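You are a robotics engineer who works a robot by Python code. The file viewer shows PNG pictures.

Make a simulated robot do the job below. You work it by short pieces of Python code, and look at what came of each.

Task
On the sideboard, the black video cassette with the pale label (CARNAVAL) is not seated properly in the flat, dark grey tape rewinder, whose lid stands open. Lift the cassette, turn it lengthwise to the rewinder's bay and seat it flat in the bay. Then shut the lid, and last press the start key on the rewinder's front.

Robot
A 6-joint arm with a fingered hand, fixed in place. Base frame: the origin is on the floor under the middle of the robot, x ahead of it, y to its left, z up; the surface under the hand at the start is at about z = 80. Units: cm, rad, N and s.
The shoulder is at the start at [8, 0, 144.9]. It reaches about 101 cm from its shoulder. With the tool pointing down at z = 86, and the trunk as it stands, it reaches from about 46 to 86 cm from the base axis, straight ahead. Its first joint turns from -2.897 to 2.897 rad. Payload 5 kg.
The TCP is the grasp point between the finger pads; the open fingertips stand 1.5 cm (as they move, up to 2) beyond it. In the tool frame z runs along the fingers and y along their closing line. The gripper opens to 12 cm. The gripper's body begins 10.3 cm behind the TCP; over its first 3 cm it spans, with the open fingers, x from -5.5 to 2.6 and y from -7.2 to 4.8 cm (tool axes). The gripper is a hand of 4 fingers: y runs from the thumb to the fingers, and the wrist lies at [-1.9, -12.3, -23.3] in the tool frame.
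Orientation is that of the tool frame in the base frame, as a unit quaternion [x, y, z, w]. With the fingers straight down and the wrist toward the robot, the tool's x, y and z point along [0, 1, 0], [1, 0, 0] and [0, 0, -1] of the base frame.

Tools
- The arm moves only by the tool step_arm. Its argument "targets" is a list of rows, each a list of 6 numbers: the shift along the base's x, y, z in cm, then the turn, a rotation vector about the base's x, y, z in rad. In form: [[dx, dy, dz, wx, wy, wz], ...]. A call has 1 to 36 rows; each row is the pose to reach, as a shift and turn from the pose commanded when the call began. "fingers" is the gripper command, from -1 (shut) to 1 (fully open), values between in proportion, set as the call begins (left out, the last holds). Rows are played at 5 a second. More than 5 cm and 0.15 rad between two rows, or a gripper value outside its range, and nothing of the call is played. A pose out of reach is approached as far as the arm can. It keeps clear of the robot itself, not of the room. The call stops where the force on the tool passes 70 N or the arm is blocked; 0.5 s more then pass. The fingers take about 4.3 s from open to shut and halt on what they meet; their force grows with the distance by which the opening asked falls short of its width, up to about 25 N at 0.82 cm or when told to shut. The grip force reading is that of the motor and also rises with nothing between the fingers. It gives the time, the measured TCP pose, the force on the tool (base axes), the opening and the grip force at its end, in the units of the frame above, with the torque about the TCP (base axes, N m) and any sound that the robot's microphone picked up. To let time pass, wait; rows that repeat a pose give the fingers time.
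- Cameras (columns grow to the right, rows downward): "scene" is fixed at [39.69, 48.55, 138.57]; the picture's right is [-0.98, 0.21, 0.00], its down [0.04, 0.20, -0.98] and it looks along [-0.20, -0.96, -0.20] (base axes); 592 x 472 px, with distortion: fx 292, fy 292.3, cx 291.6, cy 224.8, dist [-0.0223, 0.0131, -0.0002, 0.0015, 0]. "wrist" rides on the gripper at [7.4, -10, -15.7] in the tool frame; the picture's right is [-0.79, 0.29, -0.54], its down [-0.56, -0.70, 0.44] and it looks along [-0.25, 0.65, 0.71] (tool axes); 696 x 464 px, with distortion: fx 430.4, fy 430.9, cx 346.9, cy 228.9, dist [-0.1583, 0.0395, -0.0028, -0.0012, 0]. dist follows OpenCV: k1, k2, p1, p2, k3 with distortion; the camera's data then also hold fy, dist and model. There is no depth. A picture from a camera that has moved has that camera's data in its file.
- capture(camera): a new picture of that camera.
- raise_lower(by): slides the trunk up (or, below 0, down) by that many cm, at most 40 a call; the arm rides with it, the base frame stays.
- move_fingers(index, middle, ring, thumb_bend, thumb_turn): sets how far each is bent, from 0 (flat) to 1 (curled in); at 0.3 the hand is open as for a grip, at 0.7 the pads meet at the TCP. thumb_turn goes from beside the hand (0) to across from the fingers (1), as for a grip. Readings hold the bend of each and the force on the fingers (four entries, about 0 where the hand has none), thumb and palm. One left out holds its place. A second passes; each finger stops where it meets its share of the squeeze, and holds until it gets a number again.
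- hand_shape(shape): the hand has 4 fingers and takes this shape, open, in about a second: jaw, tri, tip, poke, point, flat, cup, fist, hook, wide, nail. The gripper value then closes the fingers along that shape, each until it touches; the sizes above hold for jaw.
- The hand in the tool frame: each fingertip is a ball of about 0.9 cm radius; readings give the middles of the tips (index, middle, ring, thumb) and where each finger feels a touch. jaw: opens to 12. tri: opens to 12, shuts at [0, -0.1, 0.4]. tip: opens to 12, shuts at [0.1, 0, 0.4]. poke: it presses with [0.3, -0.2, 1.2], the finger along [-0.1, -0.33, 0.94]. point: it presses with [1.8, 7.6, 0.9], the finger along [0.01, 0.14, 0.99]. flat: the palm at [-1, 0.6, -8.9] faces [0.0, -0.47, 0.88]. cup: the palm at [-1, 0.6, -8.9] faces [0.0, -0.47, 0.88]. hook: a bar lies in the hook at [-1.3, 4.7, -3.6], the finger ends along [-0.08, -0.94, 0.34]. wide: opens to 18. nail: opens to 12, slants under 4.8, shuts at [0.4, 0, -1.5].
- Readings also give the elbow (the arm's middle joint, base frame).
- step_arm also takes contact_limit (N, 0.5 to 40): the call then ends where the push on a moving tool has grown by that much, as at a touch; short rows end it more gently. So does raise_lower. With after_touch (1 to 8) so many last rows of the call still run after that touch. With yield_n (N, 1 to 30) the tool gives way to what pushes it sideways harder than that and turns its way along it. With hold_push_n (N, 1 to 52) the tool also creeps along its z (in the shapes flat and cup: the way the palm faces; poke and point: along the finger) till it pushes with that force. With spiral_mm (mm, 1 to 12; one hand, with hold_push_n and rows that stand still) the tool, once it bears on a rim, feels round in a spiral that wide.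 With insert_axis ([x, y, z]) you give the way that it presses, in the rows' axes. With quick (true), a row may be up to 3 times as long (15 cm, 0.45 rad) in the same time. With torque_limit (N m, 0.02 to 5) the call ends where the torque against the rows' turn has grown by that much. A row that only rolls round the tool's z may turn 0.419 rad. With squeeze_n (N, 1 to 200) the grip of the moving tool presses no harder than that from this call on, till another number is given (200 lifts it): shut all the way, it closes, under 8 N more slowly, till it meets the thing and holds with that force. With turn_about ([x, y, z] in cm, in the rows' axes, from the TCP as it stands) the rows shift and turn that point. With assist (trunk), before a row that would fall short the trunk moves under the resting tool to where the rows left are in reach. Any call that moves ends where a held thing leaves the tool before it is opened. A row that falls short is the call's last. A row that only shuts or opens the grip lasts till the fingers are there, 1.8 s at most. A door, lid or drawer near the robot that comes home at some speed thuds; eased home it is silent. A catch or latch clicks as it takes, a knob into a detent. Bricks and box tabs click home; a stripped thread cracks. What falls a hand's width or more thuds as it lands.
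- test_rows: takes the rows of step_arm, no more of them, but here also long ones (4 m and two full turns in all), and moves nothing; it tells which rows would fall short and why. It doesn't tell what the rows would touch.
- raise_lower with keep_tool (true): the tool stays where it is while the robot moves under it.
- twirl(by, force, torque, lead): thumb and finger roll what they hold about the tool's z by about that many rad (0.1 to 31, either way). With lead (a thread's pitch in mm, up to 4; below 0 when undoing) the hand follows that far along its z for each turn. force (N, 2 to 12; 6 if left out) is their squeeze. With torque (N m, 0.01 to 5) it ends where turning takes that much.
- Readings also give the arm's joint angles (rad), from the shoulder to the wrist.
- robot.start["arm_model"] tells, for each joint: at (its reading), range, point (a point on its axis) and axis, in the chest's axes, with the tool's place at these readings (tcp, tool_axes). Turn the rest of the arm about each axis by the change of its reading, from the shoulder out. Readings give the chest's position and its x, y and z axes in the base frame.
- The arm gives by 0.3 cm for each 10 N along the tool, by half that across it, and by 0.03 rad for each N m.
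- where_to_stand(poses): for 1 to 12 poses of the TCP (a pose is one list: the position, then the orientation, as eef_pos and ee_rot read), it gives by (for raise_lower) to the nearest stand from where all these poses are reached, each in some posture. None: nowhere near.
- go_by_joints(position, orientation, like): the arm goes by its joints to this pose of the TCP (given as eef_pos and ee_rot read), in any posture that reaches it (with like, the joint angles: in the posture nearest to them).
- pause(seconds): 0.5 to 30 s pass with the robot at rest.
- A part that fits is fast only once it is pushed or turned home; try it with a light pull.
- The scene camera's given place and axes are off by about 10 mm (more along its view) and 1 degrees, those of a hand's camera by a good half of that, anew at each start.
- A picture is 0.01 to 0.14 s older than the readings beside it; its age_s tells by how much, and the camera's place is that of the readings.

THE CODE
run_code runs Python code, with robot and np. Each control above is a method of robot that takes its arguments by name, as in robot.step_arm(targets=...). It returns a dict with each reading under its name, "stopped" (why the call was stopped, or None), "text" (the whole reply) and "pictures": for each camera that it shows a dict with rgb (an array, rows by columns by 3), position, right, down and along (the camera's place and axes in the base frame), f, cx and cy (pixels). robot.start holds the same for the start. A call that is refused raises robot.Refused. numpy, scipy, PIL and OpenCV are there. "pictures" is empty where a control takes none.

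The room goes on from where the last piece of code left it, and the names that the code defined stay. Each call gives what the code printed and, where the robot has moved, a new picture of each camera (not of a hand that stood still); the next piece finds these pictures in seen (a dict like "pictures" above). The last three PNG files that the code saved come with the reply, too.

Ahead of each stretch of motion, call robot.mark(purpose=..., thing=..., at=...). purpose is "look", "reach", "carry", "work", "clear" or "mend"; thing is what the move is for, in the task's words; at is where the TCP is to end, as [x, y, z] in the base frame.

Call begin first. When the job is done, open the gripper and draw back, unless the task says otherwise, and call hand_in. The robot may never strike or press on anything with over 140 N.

Request:
begin()

```text
The code runs in /workdir/runs/start0.
time_s: 0.0
eef_pos: [66.58, -26.25, 118.22]
ee_rot: [0.707, 0.707, 0.0, -0.001]
force: [0.0, 0.2, 0.2]
ft_torque: [0.03, -0.02, -0.02]
finger_gap: 11.94
gripper_force: 0.0
shape: jaw
bend: [0.3, 0.3, 0.3, 0.3, 0.97]
finger forces: [0.1, 0.0, 0.0, 0.0, 0.0, 0.0]
fingertips: [[0.81, 6.85, 0.37], [-1.4, 6.9, 0.48], [-3.59, 6.89, 0.05], [0.04, -6.85, 0.25]]
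joint angles: [0.546, 0.731, 0.0, 1.745, 0.335, -1.887, -0.346]
elbow: [33.69, -15.63, 117.29]
trunk travel left (down, up): [-72.8, 11.2]
chest position: [-0.03, 0.01, 144.89]
chest axes: [[1.0, -0.0004, -0.0001], [0.0004, 1.0, 0.0001], [0.0001, -0.0001, 1.0]]
at 0 s; pictures: scene, wrist
```

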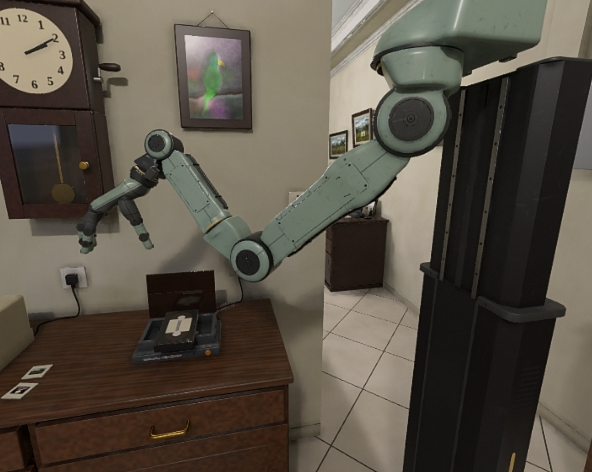

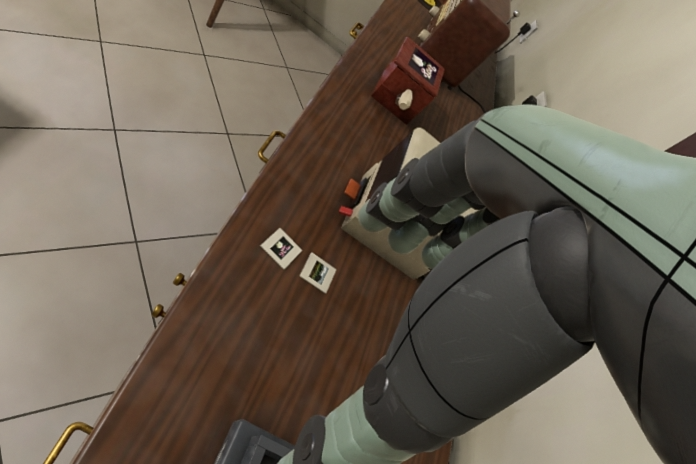

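```python
import cv2, json
from PIL import Image
s=robot.start
print(s.keys())
print(s['arm_model'])
for k,v in s['pictures'].items():
    print(k,{a:b for a,b in v.items() if a!='rgb'})
im=s['pictures']['scene']['rgb']
def crop(im,x0,y0,x1,y1,sc,name,g=1.0):
    c=im[y0:y1,x0:x1].astype(np.float32)/255
    c=np.clip(c**g,0,1)
    c=cv2.resize(c,None,fx=sc,fy=sc,interpolation=cv2.INTER_CUBIC)
    Image.fromarray((np.clip(c,0,1)*255).astype(np.uint8)).save(name)
crop(im,120,255,240,375,8,'a.png',0.6)
```

```text
dict_keys(['stopped', 'text', 'time_s', 'eef_pos', 'ee_rot', 'force', 'ft_torque', 'finger_gap', 'gripper_force', 'shape', 'bend', 'finger forces', 'fingertips', 'joint angles', 'elbow', 'trunk travel left (down, up)', 'chest position', 'chest axes', 'pictures', 'arm_model'])
{'at': [0.54716, 0.73129, 0.0, 1.74481, 0.3351, -1.88705, -0.34488], 'range': [[-2.86234, 2.86234], [-1.15192, 2.16421], [0.0, 0.0], [0.03491, 2.56563], [-2.86234, 2.86234], [-2.00713, 2.00713], [-3.00197, 3.00197]], 'point': [[7.98, 0.02, 10.51], [7.99, 0.02, 0.01], [14.95, -4.23, -9.08], [33.67, -15.63, -27.7], [42.01, -20.71, -21.54], [54.19, -28.13, -3.35], [58.4, -28.13, -8.94]], 'axis': [[0.0001, -0.0001, -1.0], [-0.5202, -0.854, 0.0], [0.0, 0.0, 0.0], [-0.5202, -0.854, 0.0], [0.5272, -0.3211, 0.7867], [-0.2703, -0.9411, -0.203], [0.6017, -0.0005, -0.7987]], 'slides': [False, False, False, False, False, False, False], 'tcp': [66.48, -26.2, -26.65], 'tool_axes': [[0.0003, 1.0, -0.0004], [1.0, -0.0003, -0.0001], [-0.0001, -0.0004, -1.0]]}
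scene {'position': array([ 39.69,  48.55, 138.57]), 'right': array([-0.9781,  0.208 ,  0.    ]), 'down': array([ 0.0421,  0.198 , -0.9793]), 'along': array([-0.2037, -0.9579, -0.2024]), 'f': 292.0, 'cx': 291.6, 'cy': 224.8, 'fy': 292.3, 'dist': array([-0.0223,  0.0131, -0.0002,  0.0015,  0.    ]), 'model': 'radial', 'age_s': 0.044}
wrist {'position': array([ 56.48, -18.86, 134.11]), 'right': array([ 0.2873, -0.7894,  0.5426]), 'down': array([-0.7017, -0.559 , -0.4417]), 'along': array([ 0.6519, -0.2538, -0.7145]), 'f': 430.4, 'cx': 346.9, 'cy': 228.9, 'fy': 430.9, 'dist': array([-0.1583,  0.0395, -0.0028, -0.0012,  0.    ]), 'model': 'radial', 'age_s': 0.032}
at 0 s; pictures: a.png
```

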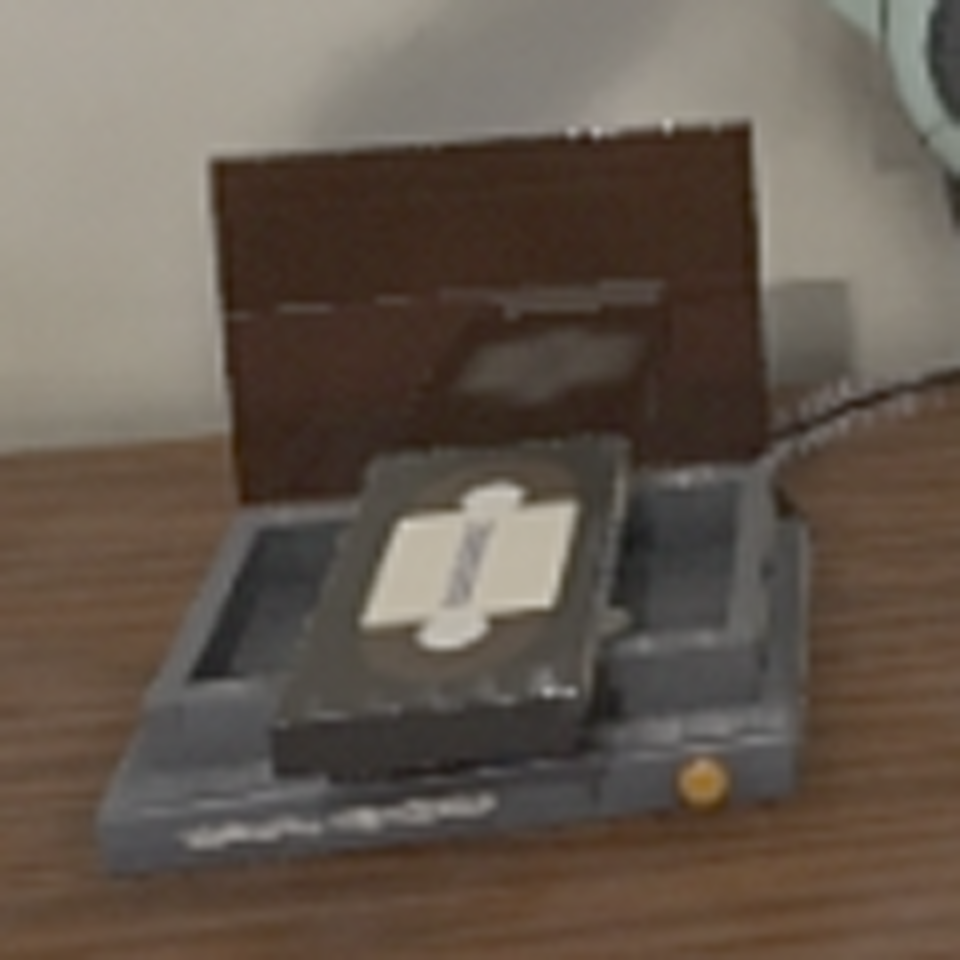

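```python
from scipy.spatial.transform import Rotation as Rot
def K(c): return np.array([[c['f'],0,c['cx']],[0,c['fy'],c['cy']],[0,0,1.]])
def Rc(c):
    R=np.array([c['right'],c['down'],c['along']],float)
    u,_,vt=np.linalg.svd(R); return u@vt
def ray(c,u,v):
    p=cv2.undistortPointsIter(np.array([[[u,v]]],float),K(c),np.array(c['dist'],float),None,None,(cv2.TERM_CRITERIA_COUNT|cv2.TERM_CRITERIA_EPS,50,1e-9))[0,0]
    d=Rc(c).T@np.array([p[0],p[1],1]); return d/np.linalg.norm(d)
def onz(c,u,v,z):
    d=ray(c,u,v); o=np.array(c['position'],float); return o+d*(z-o[2])/d[2]
def proj(c,P):
    P=np.atleast_2d(np.array(P,float))
    q=(P-np.array(c['position']))@Rc(c).T
    return cv2.projectPoints(q,np.zeros(3),np.zeros(3),K(c),np.array(c['dist'],float))[0][:,0]
def tri(obs):
    A=np.zeros((3,3));b=np.zeros(3)
    for c,u,v in obs:
        d=ray(c,u,v);M=np.eye(3)-np.outer(d,d);A+=M;b+=M@np.array(c['position'])
    P=np.linalg.solve(A,b)
    return P,[np.round(proj(c,P)[0]-[u,v],1) for c,u,v in obs]
np.set_printoptions(precision=2,suppress=True)
S0=s['pictures']['scene'];W0=s['pictures']['wrist']
def avg(cam,n=8):
    ps=[robot.capture(camera=cam)['pictures'][cam] for i in range(n)]
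    c=dict(ps[-1]); c['rgb']=np.mean([p['rgb'].astype(float) for p in ps],0); return c
SA=avg('scene',8)
crop(SA['rgb'],120,255,240,375,8,'a.png',0.6)
crop(SA['rgb'],0,280,150,430,6,'b.png',0.7)
crop(W0['rgb'],180,180,460,464,3,'c.png',0.7)
def cp(x,y,x0=120,y0=255,sc=8): return (x0+(x+.5)/sc-.5,y0+(y+.5)/sc-.5)
for n,p,z in [('base FL',(110,875),80),('base FR',(795,800),80),('cas FL',(275,722),88.5),('cas FR',(582,700),88.5),('cas BR',(628,436),88.5),('cas BL',(373,458),88.5),('hingeL',(240,508),86),('hingeR',(770,462),86)]:
    print(n,onz(S0,*cp(*p),z))
print(tri([(S0,37,371),(W0,318,272)]),tri([(S0,19,391),(W0,281,248)]))
```

```text
base FL [ 70.39 -36.4   80.  ]
base FR [ 45.21 -35.82  80.  ]
cas FL [ 62.7  -31.74  88.5 ]
cas FR [ 52.12 -30.94  88.5 ]
cas BR [ 52.42 -51.11  88.5 ]
cas BL [ 63.14 -51.26  88.5 ]
hingeL [ 69.14 -52.68  86.  ]
hingeR [ 46.47 -52.24  86.  ]
(array([ 94.27, -35.74,  81.79]), [array([2.8, 0.5]), array([ 1.6, -4. ])]) (array([ 94.56, -28.98,  81.27]), [array([3.2, 0.5]), array([ 1.8, -4.2])])
at 0 s; pictures: a.png, b.png, c.png
```

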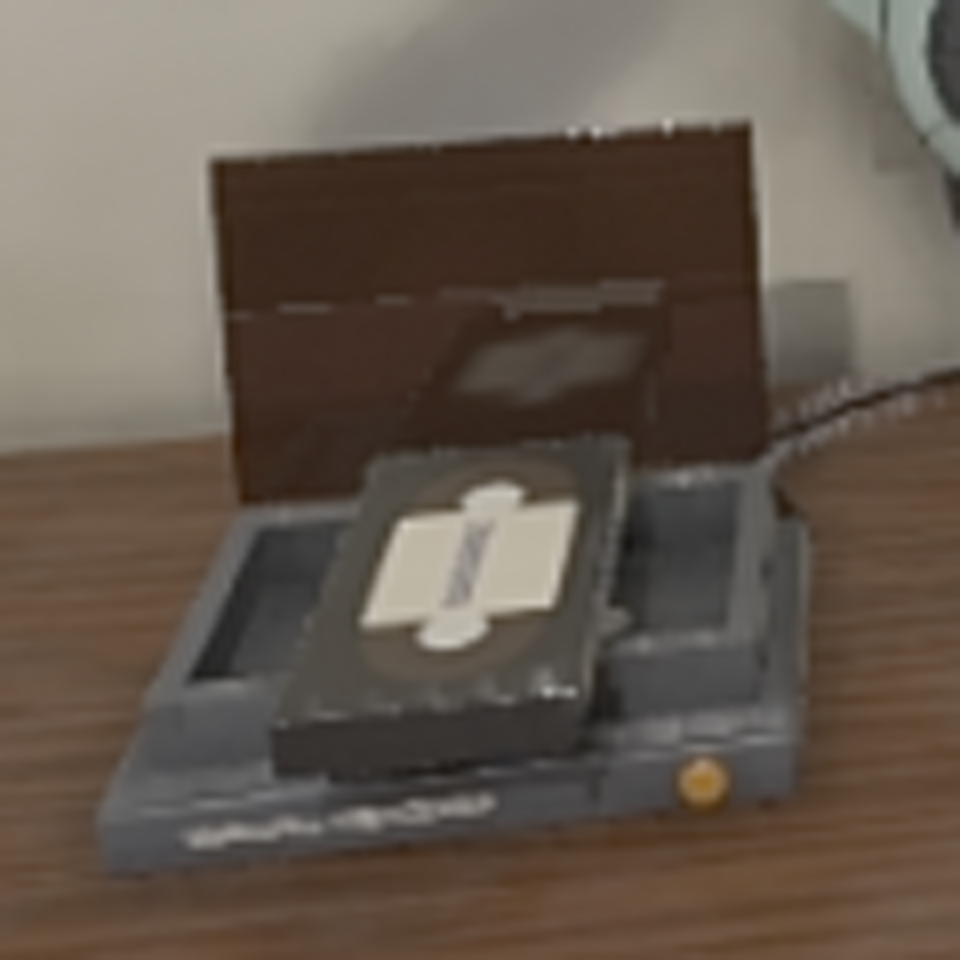

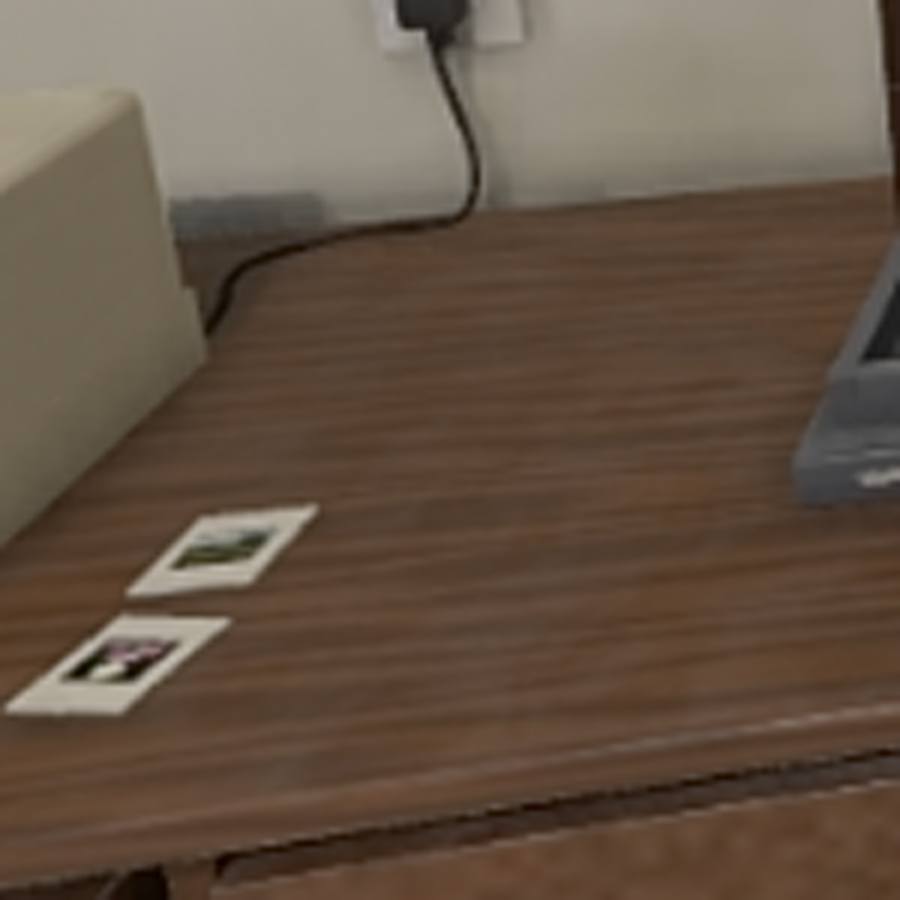

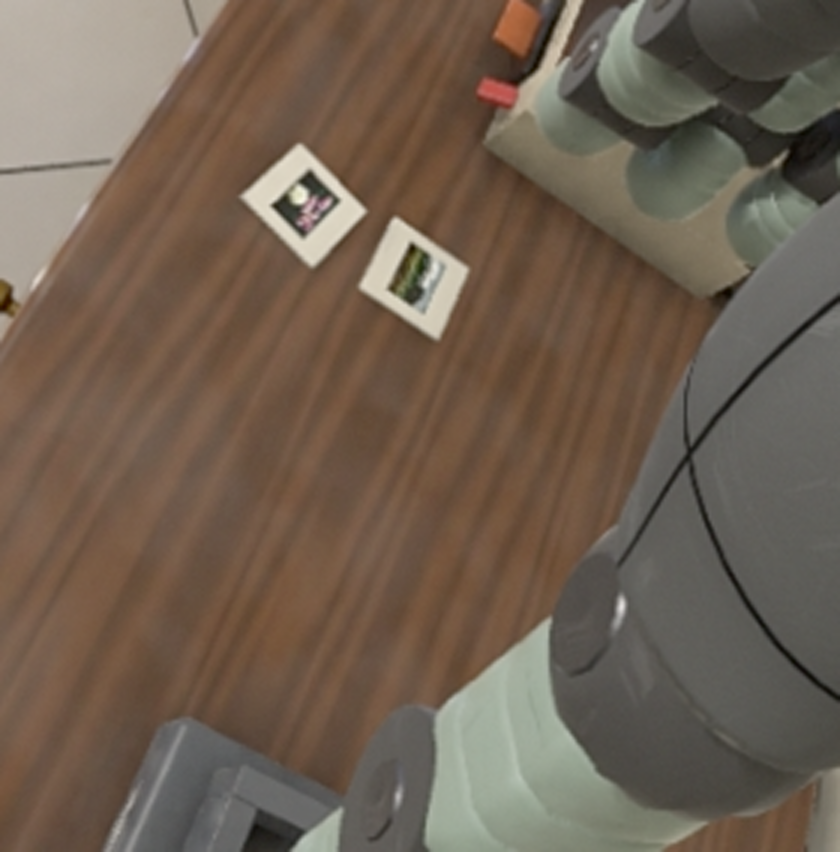

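```python
R0=Rot.from_matrix(np.array([[0,1,0],[1,0,0],[0,0,-1.]]).T)
p0=np.array(s['eef_pos'])
def rel(p,rv): return list(np.array(p)-p0)+list(rv)
r=robot.test_rows(targets=[rel([57.5,-41,100],[0,0,0]),rel([57.5,-41,88],[0,0,0]),rel([57.5,-40,92],[0,0,-0.8]),rel([57.5,-42,92],[0,0,-1.57]),rel([57.5,-45.5,85],[0,0,-1.57]),rel([57.5,-45.5,103],[0,0,-1.57]),rel([57.5,-57,101],[0,0,-1.57])])
print(r['text'])
r=robot.test_rows(targets=[rel([57.5,-41,100],[0,0,0]),rel([57.5,-41,88],[0,0,0]),rel([57.5,-40,92],[0,0,0.8]),rel([57.5,-42,92],[0,0,1.57]),rel([57.5,-45.5,85],[0,0,1.57])])
print(r['text'])
def onx(c,u,v,x,i=0):
    d=ray(c,u,v); o=np.array(c['position'],float); return o+d*(x-o[i])/d[i]
print('lid top L',onx(S0,*cp(210,158),69.14),'R',onx(S0,*cp(751,122),46.47))
for y in (-53,-55,-57): print(onx(S0,*cp(210,158),y,1),onx(S0,*cp(751,122),y,1))
print('table back',onz(S0,100,313,80),onz(S0,270,299,80),'front',onz(S0,292,378,80),onz(S0,100,404,80))
crop(SA['rgb'],60,120,200,270,6,'a.png',0.7)
```

```text
every row is in reach
fingertips at the last pose, as now bent (base frame): [[58.2, -63.8, 100.6], [56.0, -63.9, 100.5], [53.8, -63.9, 101.0], [57.4, -50.1, 100.8]]
would fall short: row 4, 5 (row 4: the arm is stretched; short by 1.4 cm and 0.489 rad; no clear posture reaches the last pose from here; with assist the robot looks for a place from which the rows are in reach)
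fingertips at the last pose, as now bent (base frame): [[56.6, -38.7, 84.6], [58.8, -38.6, 84.5], [61.0, -38.6, 85.0], [57.4, -52.4, 84.8]]
lid top L [ 69.14 -53.94 101.76] R [ 46.47 -53.17 101.98]
[ 68.87 -53.   102.1 ] [ 46.46 -53.   102.04]
[ 69.44 -55.   101.38] [ 46.59 -55.   101.32]
[ 70.02 -57.   100.66] [ 46.73 -57.   100.6 ]
table back [ 93.27 -72.49  80.  ] [ 24.07 -71.19  80.  ] front [ 24.82 -21.01  80.  ] [ 73.89 -21.83  80.  ]
at 0 s; pictures: scene, wrist, a.png
```

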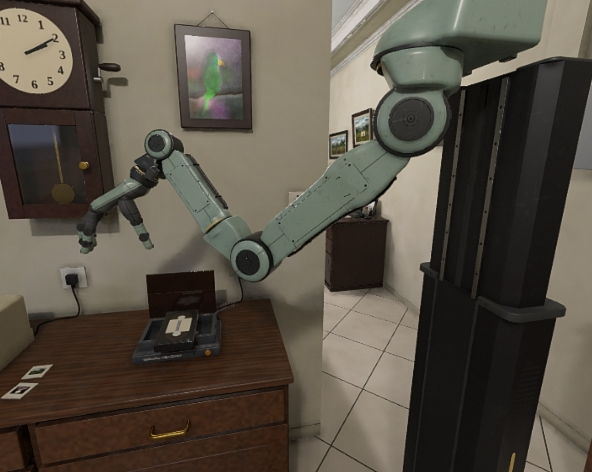

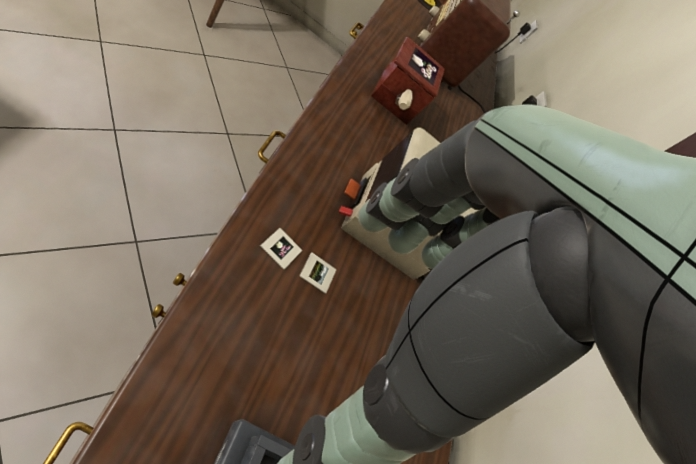

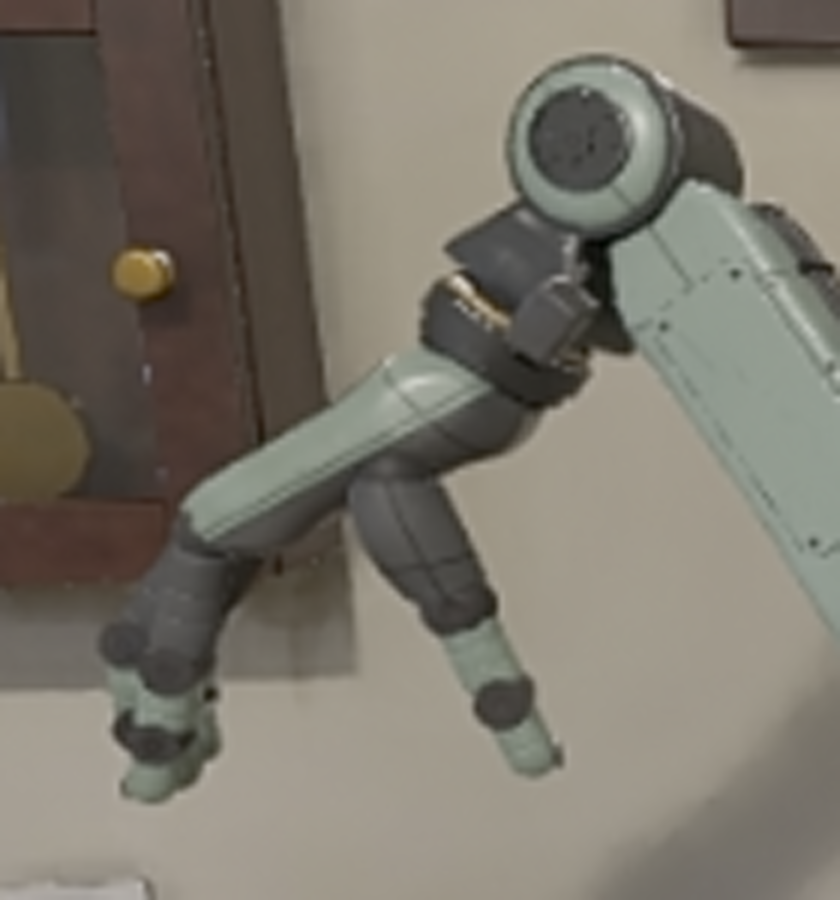

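```python
cmd={'p':p0.copy(),'R':Rot.from_quat(s['ee_rot'])}
def rows_to(p,R=None,v=2.5,w=0.1,n=None):
    R=cmd['R'] if R is None else R
    d=np.array(p,float)-cmd['p']; rv=(R*cmd['R'].inv()).as_rotvec()
    if n is None: n=int(max(2,np.ceil(np.linalg.norm(d)/v*1.3),np.ceil(np.linalg.norm(rv)/w*1.3)))
    t=np.arange(1,n+1)/n; t=0.5*t+0.5*(3*t**2-2*t**3)
    return [list(d*a)+list(rv*a) for a in t]
def play(rows,show=True,**kw):
    r=robot.step_arm(targets=[[float(x) for x in q] for q in rows],**kw)
    if r['stopped'] or 'hold_push_n' in kw or 'yield_n' in kw:
        cmd['p']=np.array(r['eef_pos']);cmd['R']=Rot.from_quat(r['ee_rot'])
    else:
        cmd['p']=cmd['p']+np.array(rows[-1][:3]);cmd['R']=Rot.from_rotvec(rows[-1][3:])*cmd['R']
    if show: print(r['text'])
    return r
def save(c,name,sc=2,g=0.7):
    h,w=c['rgb'].shape[:2]; crop(c['rgb'],0,0,w,h,sc,name,g)
robot.mark(purpose='reach',thing='video cassette',at=[57.3,-41,88])
r=play(rows_to([57,-39,107],R0))
W1=avg('wrist',4);S1=avg('scene',4);r1=r
save(W1,'a.png')
```

```text
time_s: 2.6
eef_pos: [57.05, -38.99, 107.12]
ee_rot: [0.707, 0.707, 0.001, -0.001]
force: [0.0, -0.2, 0.0]
ft_torque: [0.0, 0.03, 0.02]
finger_gap: 11.98
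gripper_force: 0.1
shape: jaw
bend: [0.3, 0.3, 0.3, 0.3, 0.97]
finger forces: [0.1, 0.0, 0.0, 0.0, 0.0, 0.0]
fingertips: [[0.81, 6.85, 0.37], [-1.4, 6.9, 0.48], [-3.59, 6.89, 0.05], [0.02, -7.02, 0.17]]
joint angles: [0.838, 0.578, 0.0, 1.639, 0.471, -1.731, -0.644]
elbow: [25.12, -18.95, 112.83]
joints allow a turn about the tool's z of: [1.92, -0.873]
trunk travel left (down, up): [-72.8, 11.2]
chest position: [-0.06, -0.01, 144.89]
chest axes: [[1.0, 0.0, 0.0002], [0.0, 1.0, 0.0003], [-0.0002, -0.0003, 1.0]]
at 3 s; pictures: scene, wrist, a.png
```

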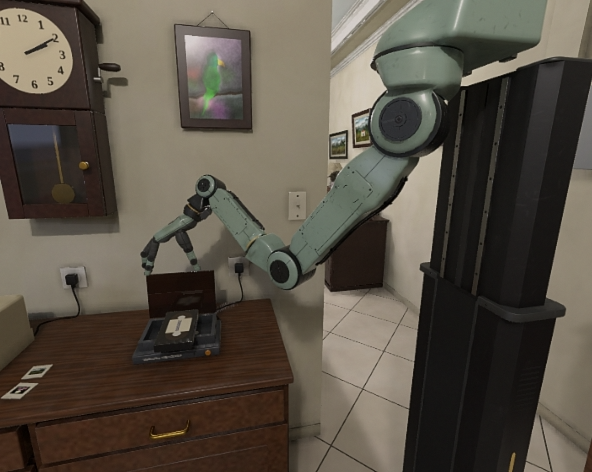

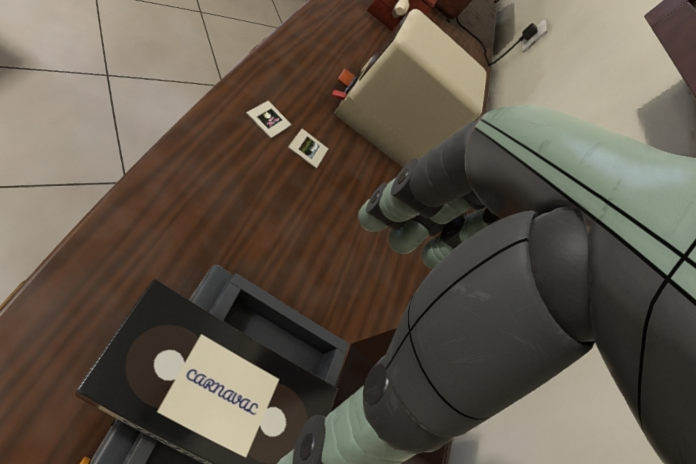

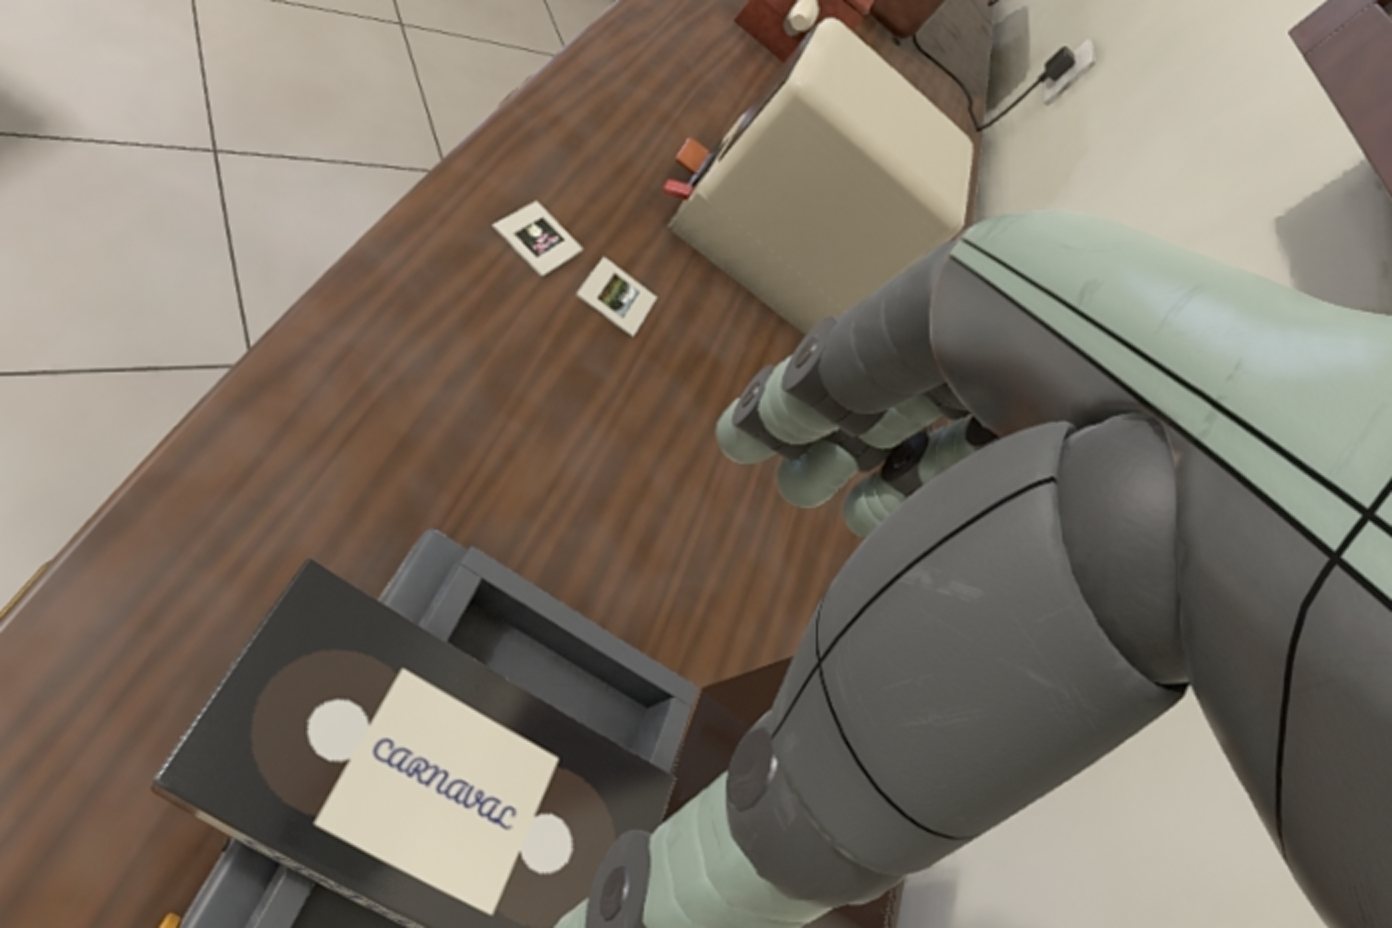

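```python
crop(W1['rgb'],60,250,230,464,5,'a.png',0.55)
crop(W1['rgb'],190,250,410,464,5,'b.png',0.55)
crop(W0['rgb'],200,404,310,464,10,'c.png',0.55)
```

```text
at 3 s; pictures: a.png, b.png, c.png
```

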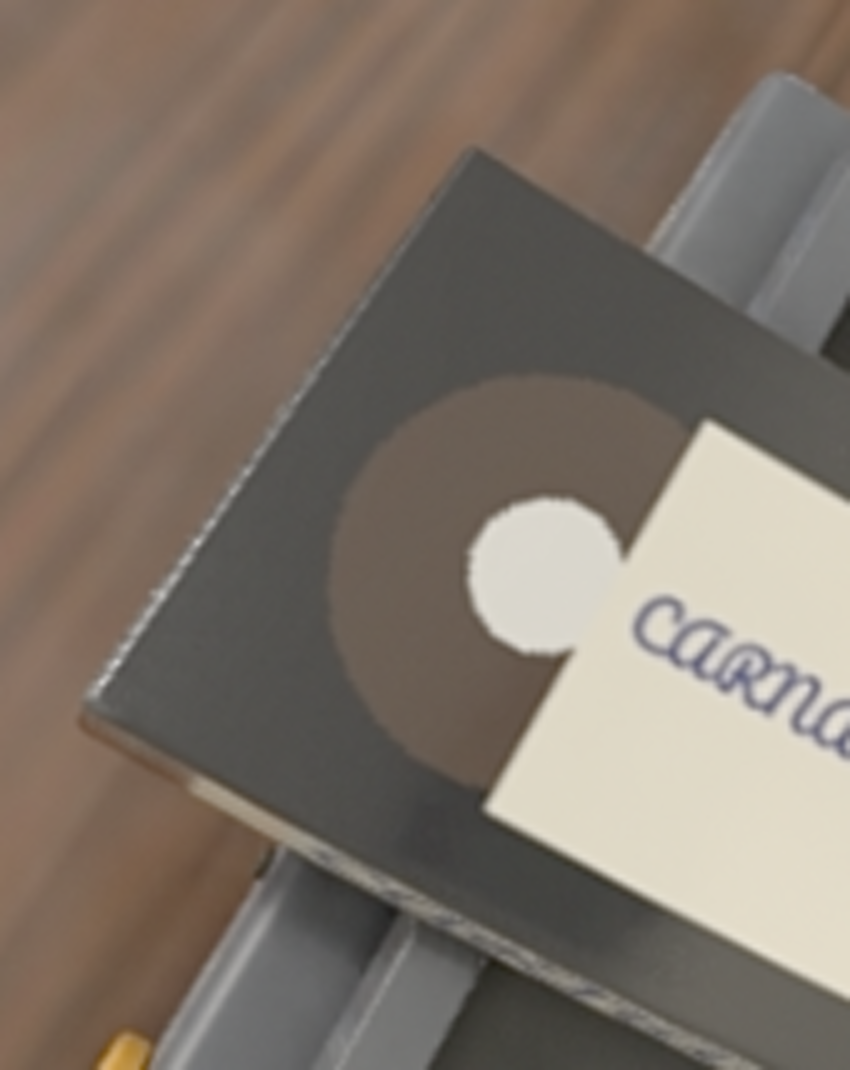

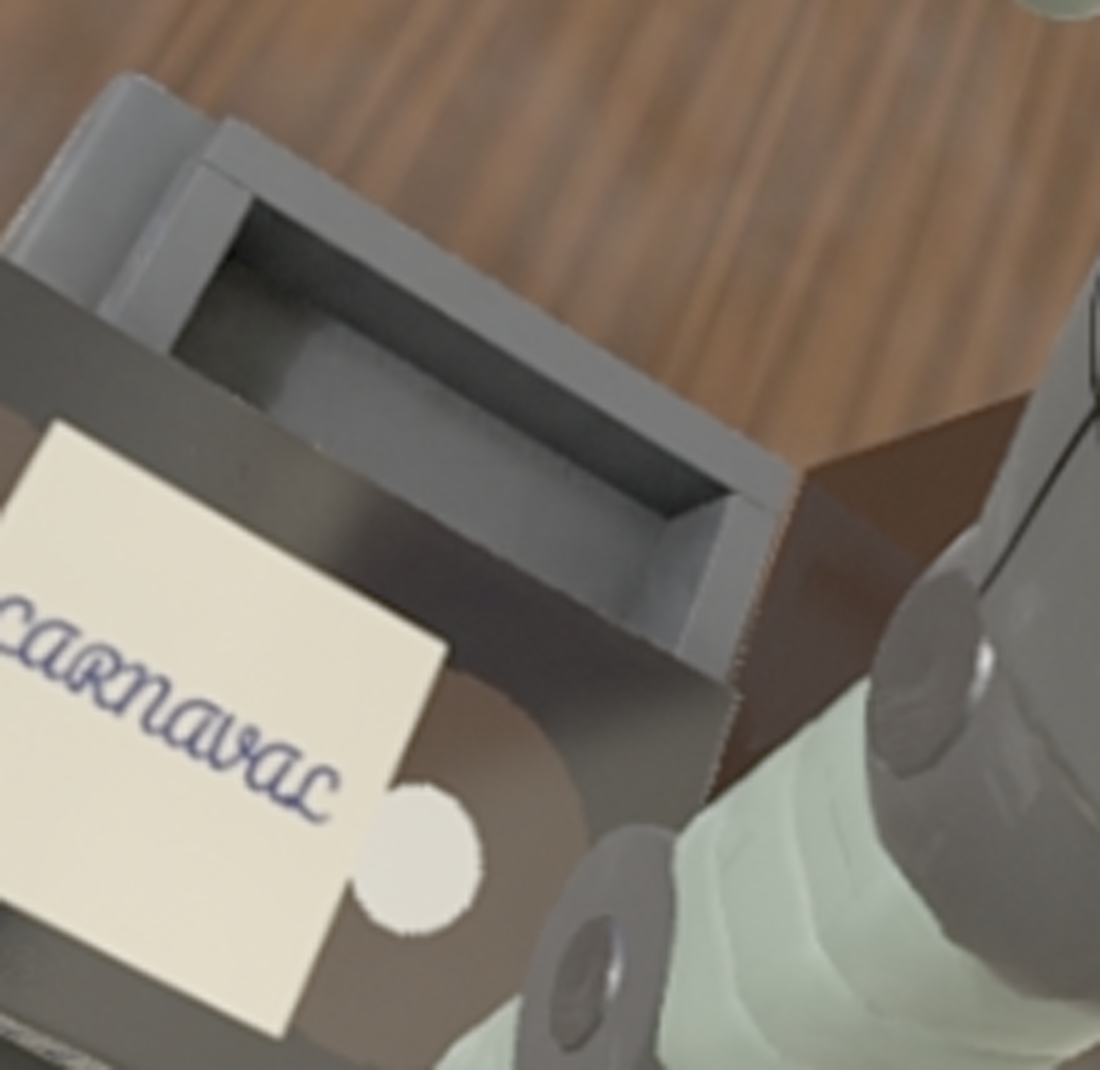

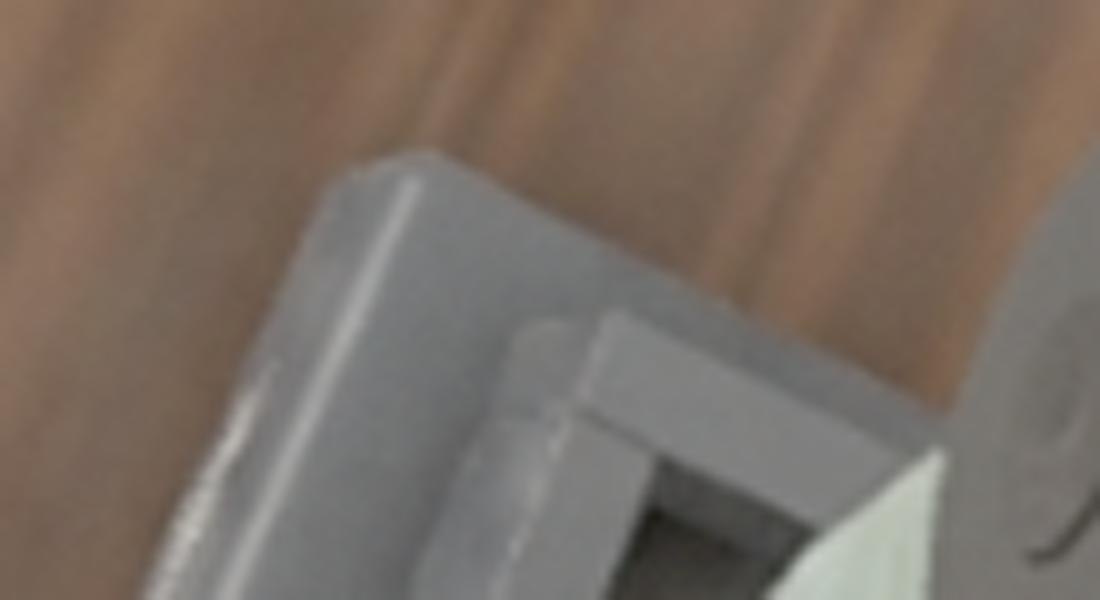

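```python
from scipy.optimize import least_squares
A=lambda x,y:cp(x,y,60,250,5); B=lambda x,y:cp(x,y,190,250,5); C=lambda x,y:cp(x,y,200,404,10)
Sb=lambda x,y:cp(x,y,0,280,6); W0c=lambda x,y:cp(x,y,180,180,3); D2=lambda x,y:cp(x,y,0,0,2)
cams={'S':S0,'W0':W0,'W1':W1}
def corr(c,e):
    R=Rc(c); d=dict(c); d['position']=np.array(c['position'])+R.T@e[:3]
    R2=Rot.from_rotvec(e[3:]).as_matrix()@R; d['right'],d['down'],d['along']=R2; return d
par=dict(cx=(57.3,9),cy=(-41,9),cz=(88.5,9),ca=(0,1),cL=(18.75,.1),cW=(10.35,.08),lL=(7.5,3),lW=(7,3),
 bx=(57.8,9),by=(-45,9),ba=(0,1),bL=(19.5,2),bW=(11,2),bt=(1.3,1),bd=(2.7,1),ct=(2.5,.05),tz=(80,.5))
def pt(P,name):
    k=name[0]
    if k in('cas','lab'):
        L,W=(P['cL'],P['cW']) if k=='cas' else (P['lL'],P['lW'])
        v=np.array([name[1]*W/2,name[2]*L/2,-P['ct']*(len(name)>3)])
        return Rot.from_rotvec([0,0,P['ca']]).apply(v)+[P['cx'],P['cy'],P['cz']]
    if k in('bin','bout','bfl'):
        t=P['bt'] if k=='bout' else 0
        v=np.array([name[1]*(P['bL']/2+t),name[2]*(P['bW']/2+t),-P['bd']*(k=='bfl')])
        return Rot.from_rotvec([0,0,P['ba']]).apply(v)+[P['bx'],P['by'],P['cz']-P['ct']]
    if k=='tab': return np.array([P[name[1]+'x'],P[name[1]+'y'],P['tz']+0.15])
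    if k=='free': return np.array([P[name[1]+'x'],P[name[1]+'y'],P[name[1]+'z']])
    if k=='fix': return np.array(name[1])
obs=[('W1',('cas',1,1),A(472,145),.7),('W1',('cas',-1,1),A(85,706),.7),('W1',('cas',1,-1),B(741,692),.7),
('W1',('lab',1,1),A(707,419),.4),('W1',('lab',-1,1),A(483,808),.4),('W1',('lab',1,-1),B(449,646),.4),('W1',('lab',-1,-1),B(283,1039),.4),
('W1',('bin',1,1),B(255,197),.5),('W1',('bin',1,-1),B(733,491),.5),('W1',('bout',1,1),B(227,115),.7),('W1',('bout',1,-1),B(803,470),1),('W1',('bfl',1,-1),B(668,519),.7),
('W0',('bin',1,1),C(658,455),.5),('W0',('bout',1,1),C(610,308),.7),
('S',('cas',1,1),cp(273,722),.7),('S',('cas',-1,1),cp(582,697),.7),('S',('cas',-1,-1),cp(628,436),.7),('S',('cas',1,-1),cp(373,456),.7),
('S',('cas',1,1,0),cp(275,780),.7),('S',('cas',-1,1,0),cp(580,752),.7),
('S',('lab',1,1),cp(359,628),.5),('S',('lab',-1,1),cp(555,608),.5),('S',('lab',-1,-1),cp(580,501),.5),('S',('lab',1,-1),cp(400,518),.5),
('S',('bin',1,1),cp(188,682),.7),('S',('bin',1,-1),cp(263,527),.7),('S',('bin',-1,-1),cp(742,483),.7),('S',('bin',-1,1),cp(727,630),.7)]
sl={'s1':((8,711),(300,143),(537,201)),'s2':((124,714),(241,197),(492,225)),'s3':((232,620),(313,268),(542,276)),'s4':((122,615),(368,211),(583,249)),
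's5':((126,597),(396,216),(605,257)),'s6':((248,585),(359,287),(576,294)),'s7':((320,505),(437,340),(633,336)),'s8':((202,517),(470,269),(657,297))}
# scene order: corner nearest +x,+y first
for k,(a,b,c) in sl.items():
    q=onz(W0,*W0c(*b),80); print(k,q,onz(W1,*D2(*c),80),onz(S0,*Sb(*a),80))
    par[k+'x']=(q[0],20);par[k+'y']=(q[1],20)
    obs+=[('S',('tab',k),Sb(*a),.6),('W0',('tab',k),W0c(*b),.5),('W1',('tab',k),D2(*c),.6)]
for i in range(6): par['w%d'%i]=(0,.4 if i<3 else .007); par['e%d'%i]=(0,(1.2 if i==2 else .7) if i<3 else .012)
def cam(P,n): return corr(cams[n],np.array([P[('e%d' if n[0]=='S' else 'w%d')%i] for i in range(6)]))
def fit(verbose=True):
    ks=list(par); x0=np.array([par[k][0] for k in ks],float); sg=np.array([par[k][1] for k in ks],float)
    def res(x):
        P=dict(zip(ks,x0+x*sg)); cs={n:cam(P,n) for n in cams}
        return np.concatenate([(proj(cs[c],pt(P,n))[0]-uv)/w for c,n,uv,w in obs]+[x])
    o=least_squares(res,np.zeros(len(ks)),loss='soft_l1',f_scale=2)
    P=dict(zip(ks,x0+o.x*sg)); sd=np.sqrt(np.diag(np.linalg.inv(o.jac.T@o.jac)))*sg
    print(', '.join('%s=%.3f(%.3f)'%(k,P[k],d) for k,d in zip(ks,sd) if k[0]!='s'))
    for i,ob in enumerate(obs):
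        e=o.fun[2*i:2*i+2]
        if np.abs(e).max()>1.8: print(ob[:2],e*ob[3])
    print('cost',o.cost,len(obs))
    return P
P=fit()
```

```text
s1 [ 97.81 -27.55  80.  ] [ 98.33 -27.45  80.  ] [ 99.57 -29.34  80.  ]
s2 [ 92.9  -26.25  80.  ] [ 93.3  -26.12  80.  ] [ 94.63 -28.05  80.  ]
s3 [ 91.72 -31.18  80.  ] [ 92.11 -31.01  80.  ] [ 93.58 -33.32  80.  ]
s4 [ 96.61 -32.47  80.  ] [ 97.07 -32.27  80.  ] [ 98.72 -34.76  80.  ]
s5 [ 97.37 -33.99  80.  ] [ 97.84 -33.95  80.  ] [ 99.33 -36.05  80.  ]
s6 [ 92.27 -33.78  80.  ] [ 92.68 -33.68  80.  ] [ 94.26 -35.73  80.  ]
s7 [ 92.15 -38.8   80.  ] [ 92.67 -38.75  80.  ] [ 94.21 -41.41  80.  ]
s8 [ 97.19 -39.04  80.  ] [ 97.76 -38.9   80.  ] [ 99.44 -41.63  80.  ]
cx=56.509(0.419), cy=-39.160(0.408), cz=88.567(0.340), ca=0.003(0.005), cL=18.654(0.085), cW=10.301(0.067), lL=7.669(0.046), lW=6.875(0.046), bx=56.738(0.442), by=-42.470(0.426), ba=0.014(0.005), bL=19.589(0.194), bW=11.364(0.068), bt=1.212(0.043), bd=2.614(0.160), ct=2.479(0.048), tz=80.352(0.343), w0=-0.122(0.367), e0=0.371(0.510), w1=-0.043(0.370), e1=-0.037(0.524), w2=0.223(0.350), e2=0.874(0.643), w3=-0.003(0.005), e3=0.010(0.005), w4=0.006(0.006), e4=0.002(0.005), w5=0.007(0.002), e5=0.008(0.005)
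('W1', ('cas', -1, 1)) [-2.97  2.81]
('W1', ('cas', 1, -1)) [-0.3   2.16]
cost 32.45614560813793 52
at 3 s; pictures: none, as the robot has not moved
```

```python
Sc=cam(P,'S');Wc=cam(P,'W1')
for x in (67.6,67.85,68.1): print(x,'W',onx(Wc,*B(803,470),x),onx(Wc,*B(1032,390),x),'S',onx(Sc,*cp(240,505),x),onx(Sc,*cp(210,158),x))
for y in (-50,-52,-54): 
    a,b=onx(Sc,*cp(210,158),y,1),onx(Sc,*cp(751,122),y-0.3,1); print(a,b,np.linalg.norm(a-b))
a,b=onx(Sc,*cp(240,505),-49.2,1),onx(Sc,*cp(770,462),-49.5,1); print(a,b,np.linalg.norm(a-b))
crop(S1['rgb'],125,170,235,290,9,'a.png',0.6)
crop(W1['rgb'],340,100,520,280,5,'b.png',0.6)
def tips(r): return Rot.from_quat(r['ee_rot']).apply(np.array(r['fingertips']))+r['eef_pos']
print((proj(Wc,tips(r1))-[340,100]+.5)*5,(proj(W1,tips(r1))-[340,100]+.5)*5)
print((proj(Sc,tips(r1))-[125,170]+.5)*9)
```

```text
67.6 W [ 67.6  -49.1   86.59] [ 67.6  -49.6   93.49] S [ 67.6  -49.15  86.55] [ 67.6  -50.2  101.73]
67.85 W [ 67.85 -49.31  86.15] [ 67.85 -49.82  93.13] S [ 67.85 -50.01  86.1 ] [ 67.85 -51.06 101.41]
68.1 W [ 68.1  -49.53  85.7 ] [ 68.1  -50.04  92.77] S [ 68.1  -50.86  85.64] [ 68.1  -51.93 101.08]
[ 67.54 -50.   101.8 ] [ 45.86 -50.3  101.78] 21.68273561905477
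[ 68.12 -52.   101.06] [ 46.   -52.3  101.04] 22.12655763416287
[ 68.7  -54.   100.31] [ 46.13 -54.3  100.29] 22.57038151502363
[ 67.61 -49.2   86.53] [ 45.79 -49.5   86.17] 21.823781977223334
[[ 176.37  575.66]
 [ 319.57  688.43]
 [ 483.02  779.05]
 [-215.   1893.59]] [[ 151.08  564.9 ]
 [ 294.13  675.72]
 [ 456.9   764.41]
 [-230.67 1866.54]]
[[197.1  927.66]
 [213.96 906.53]
 [230.21 871.35]
 [646.82 886.  ]]
at 3 s; pictures: a.png, b.png
```

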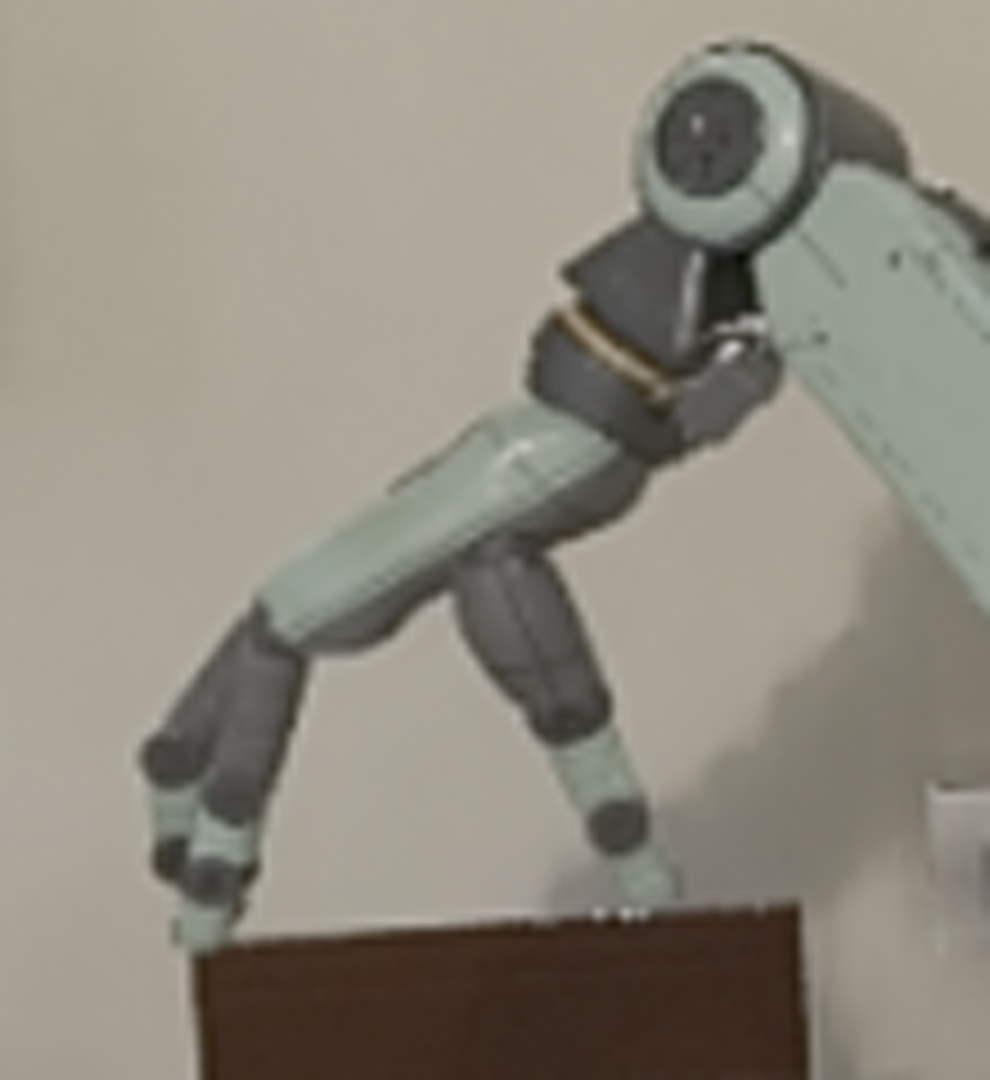

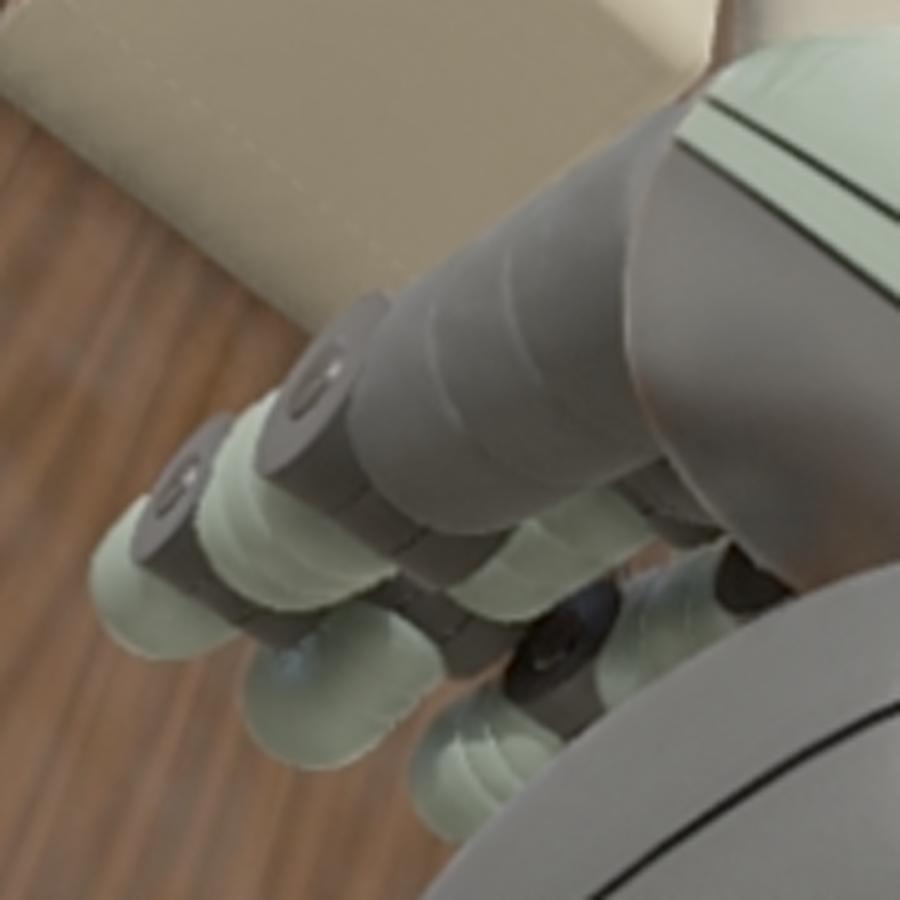

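```python
robot.mark(purpose='reach',thing='video cassette',at=[56.5,-38.3,88.3])
r=robot.move_fingers(index=0.28,middle=1.0,ring=0.28,thumb_bend=0.28); print(r['text'])
r=play(rows_to([56.5,-38.3,93],R0))
W2=avg('wrist',4);S2=avg('scene',4);r2=r
save(W2,'a.png',2,0.6)
crop(S2['rgb'],120,215,240,375,7,'b.png',0.6)
```

```text
time_s: 3.9
eef_pos: [57.1, -38.97, 107.16]
ee_rot: [0.707, 0.707, 0.0, -0.001]
force: [-0.3, 0.2, 0.1]
mean force: [0.09, -0.01, 0.07]
ft_torque: [0.04, 0.0, 0.0]
finger_gap: 12.7
gripper_force: 0.1
shape: fingers
bend: [0.29, 0.62, 0.28, 0.34, 0.97]
finger forces: [0.1, 0.0, 0.0, 0.1, 0.0, 0.0]
fingertips: [[0.76, 6.97, 0.28], [-1.36, 2.4, -0.01], [-3.62, 7.36, -0.11], [-0.04, -7.21, 0.07]]
joint angles: [0.838, 0.578, 0.0, 1.641, 0.469, -1.731, -0.644]
elbow: [25.17, -19.15, 113.04]
trunk travel left (down, up): [-72.8, 11.2]
chest position: [-0.03, 0.01, 144.89]
chest axes: [[1.0, 0.0, -0.0001], [0.0, 1.0, 0.0001], [0.0001, -0.0001, 1.0]]
time_s: 6.0
eef_pos: [56.51, -38.19, 92.99]
ee_rot: [0.707, 0.707, 0.0, -0.001]
force: [0.3, 0.0, -0.4]
ft_torque: [0.02, -0.02, 0.01]
finger_gap: 12.7
gripper_force: 0.0
shape: fingers
bend: [0.29, 0.92, 0.28, 0.34, 0.98]
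finger forces: [0.0, 0.0, 0.1, 0.0, 0.0, 0.1]
fingertips: [[0.76, 6.97, 0.28], [-1.37, -2.13, -5.16], [-3.62, 7.36, -0.11], [-0.04, -7.21, 0.07]]
joint angles: [0.838, 0.429, 0.0, 1.454, 0.468, -1.433, -0.794]
elbow: [21.45, -14.86, 109.53]
joints allow a turn about the tool's z of: [2.967, -1.222]
trunk travel left (down, up): [-72.8, 11.2]
chest position: [-0.04, 0.02, 144.89]
chest axes: [[1.0, 0.0, 0.0], [0.0, 1.0, 0.0001], [0.0, -0.0001, 1.0]]
at 6 s; pictures: scene, wrist, a.png, b.png
```

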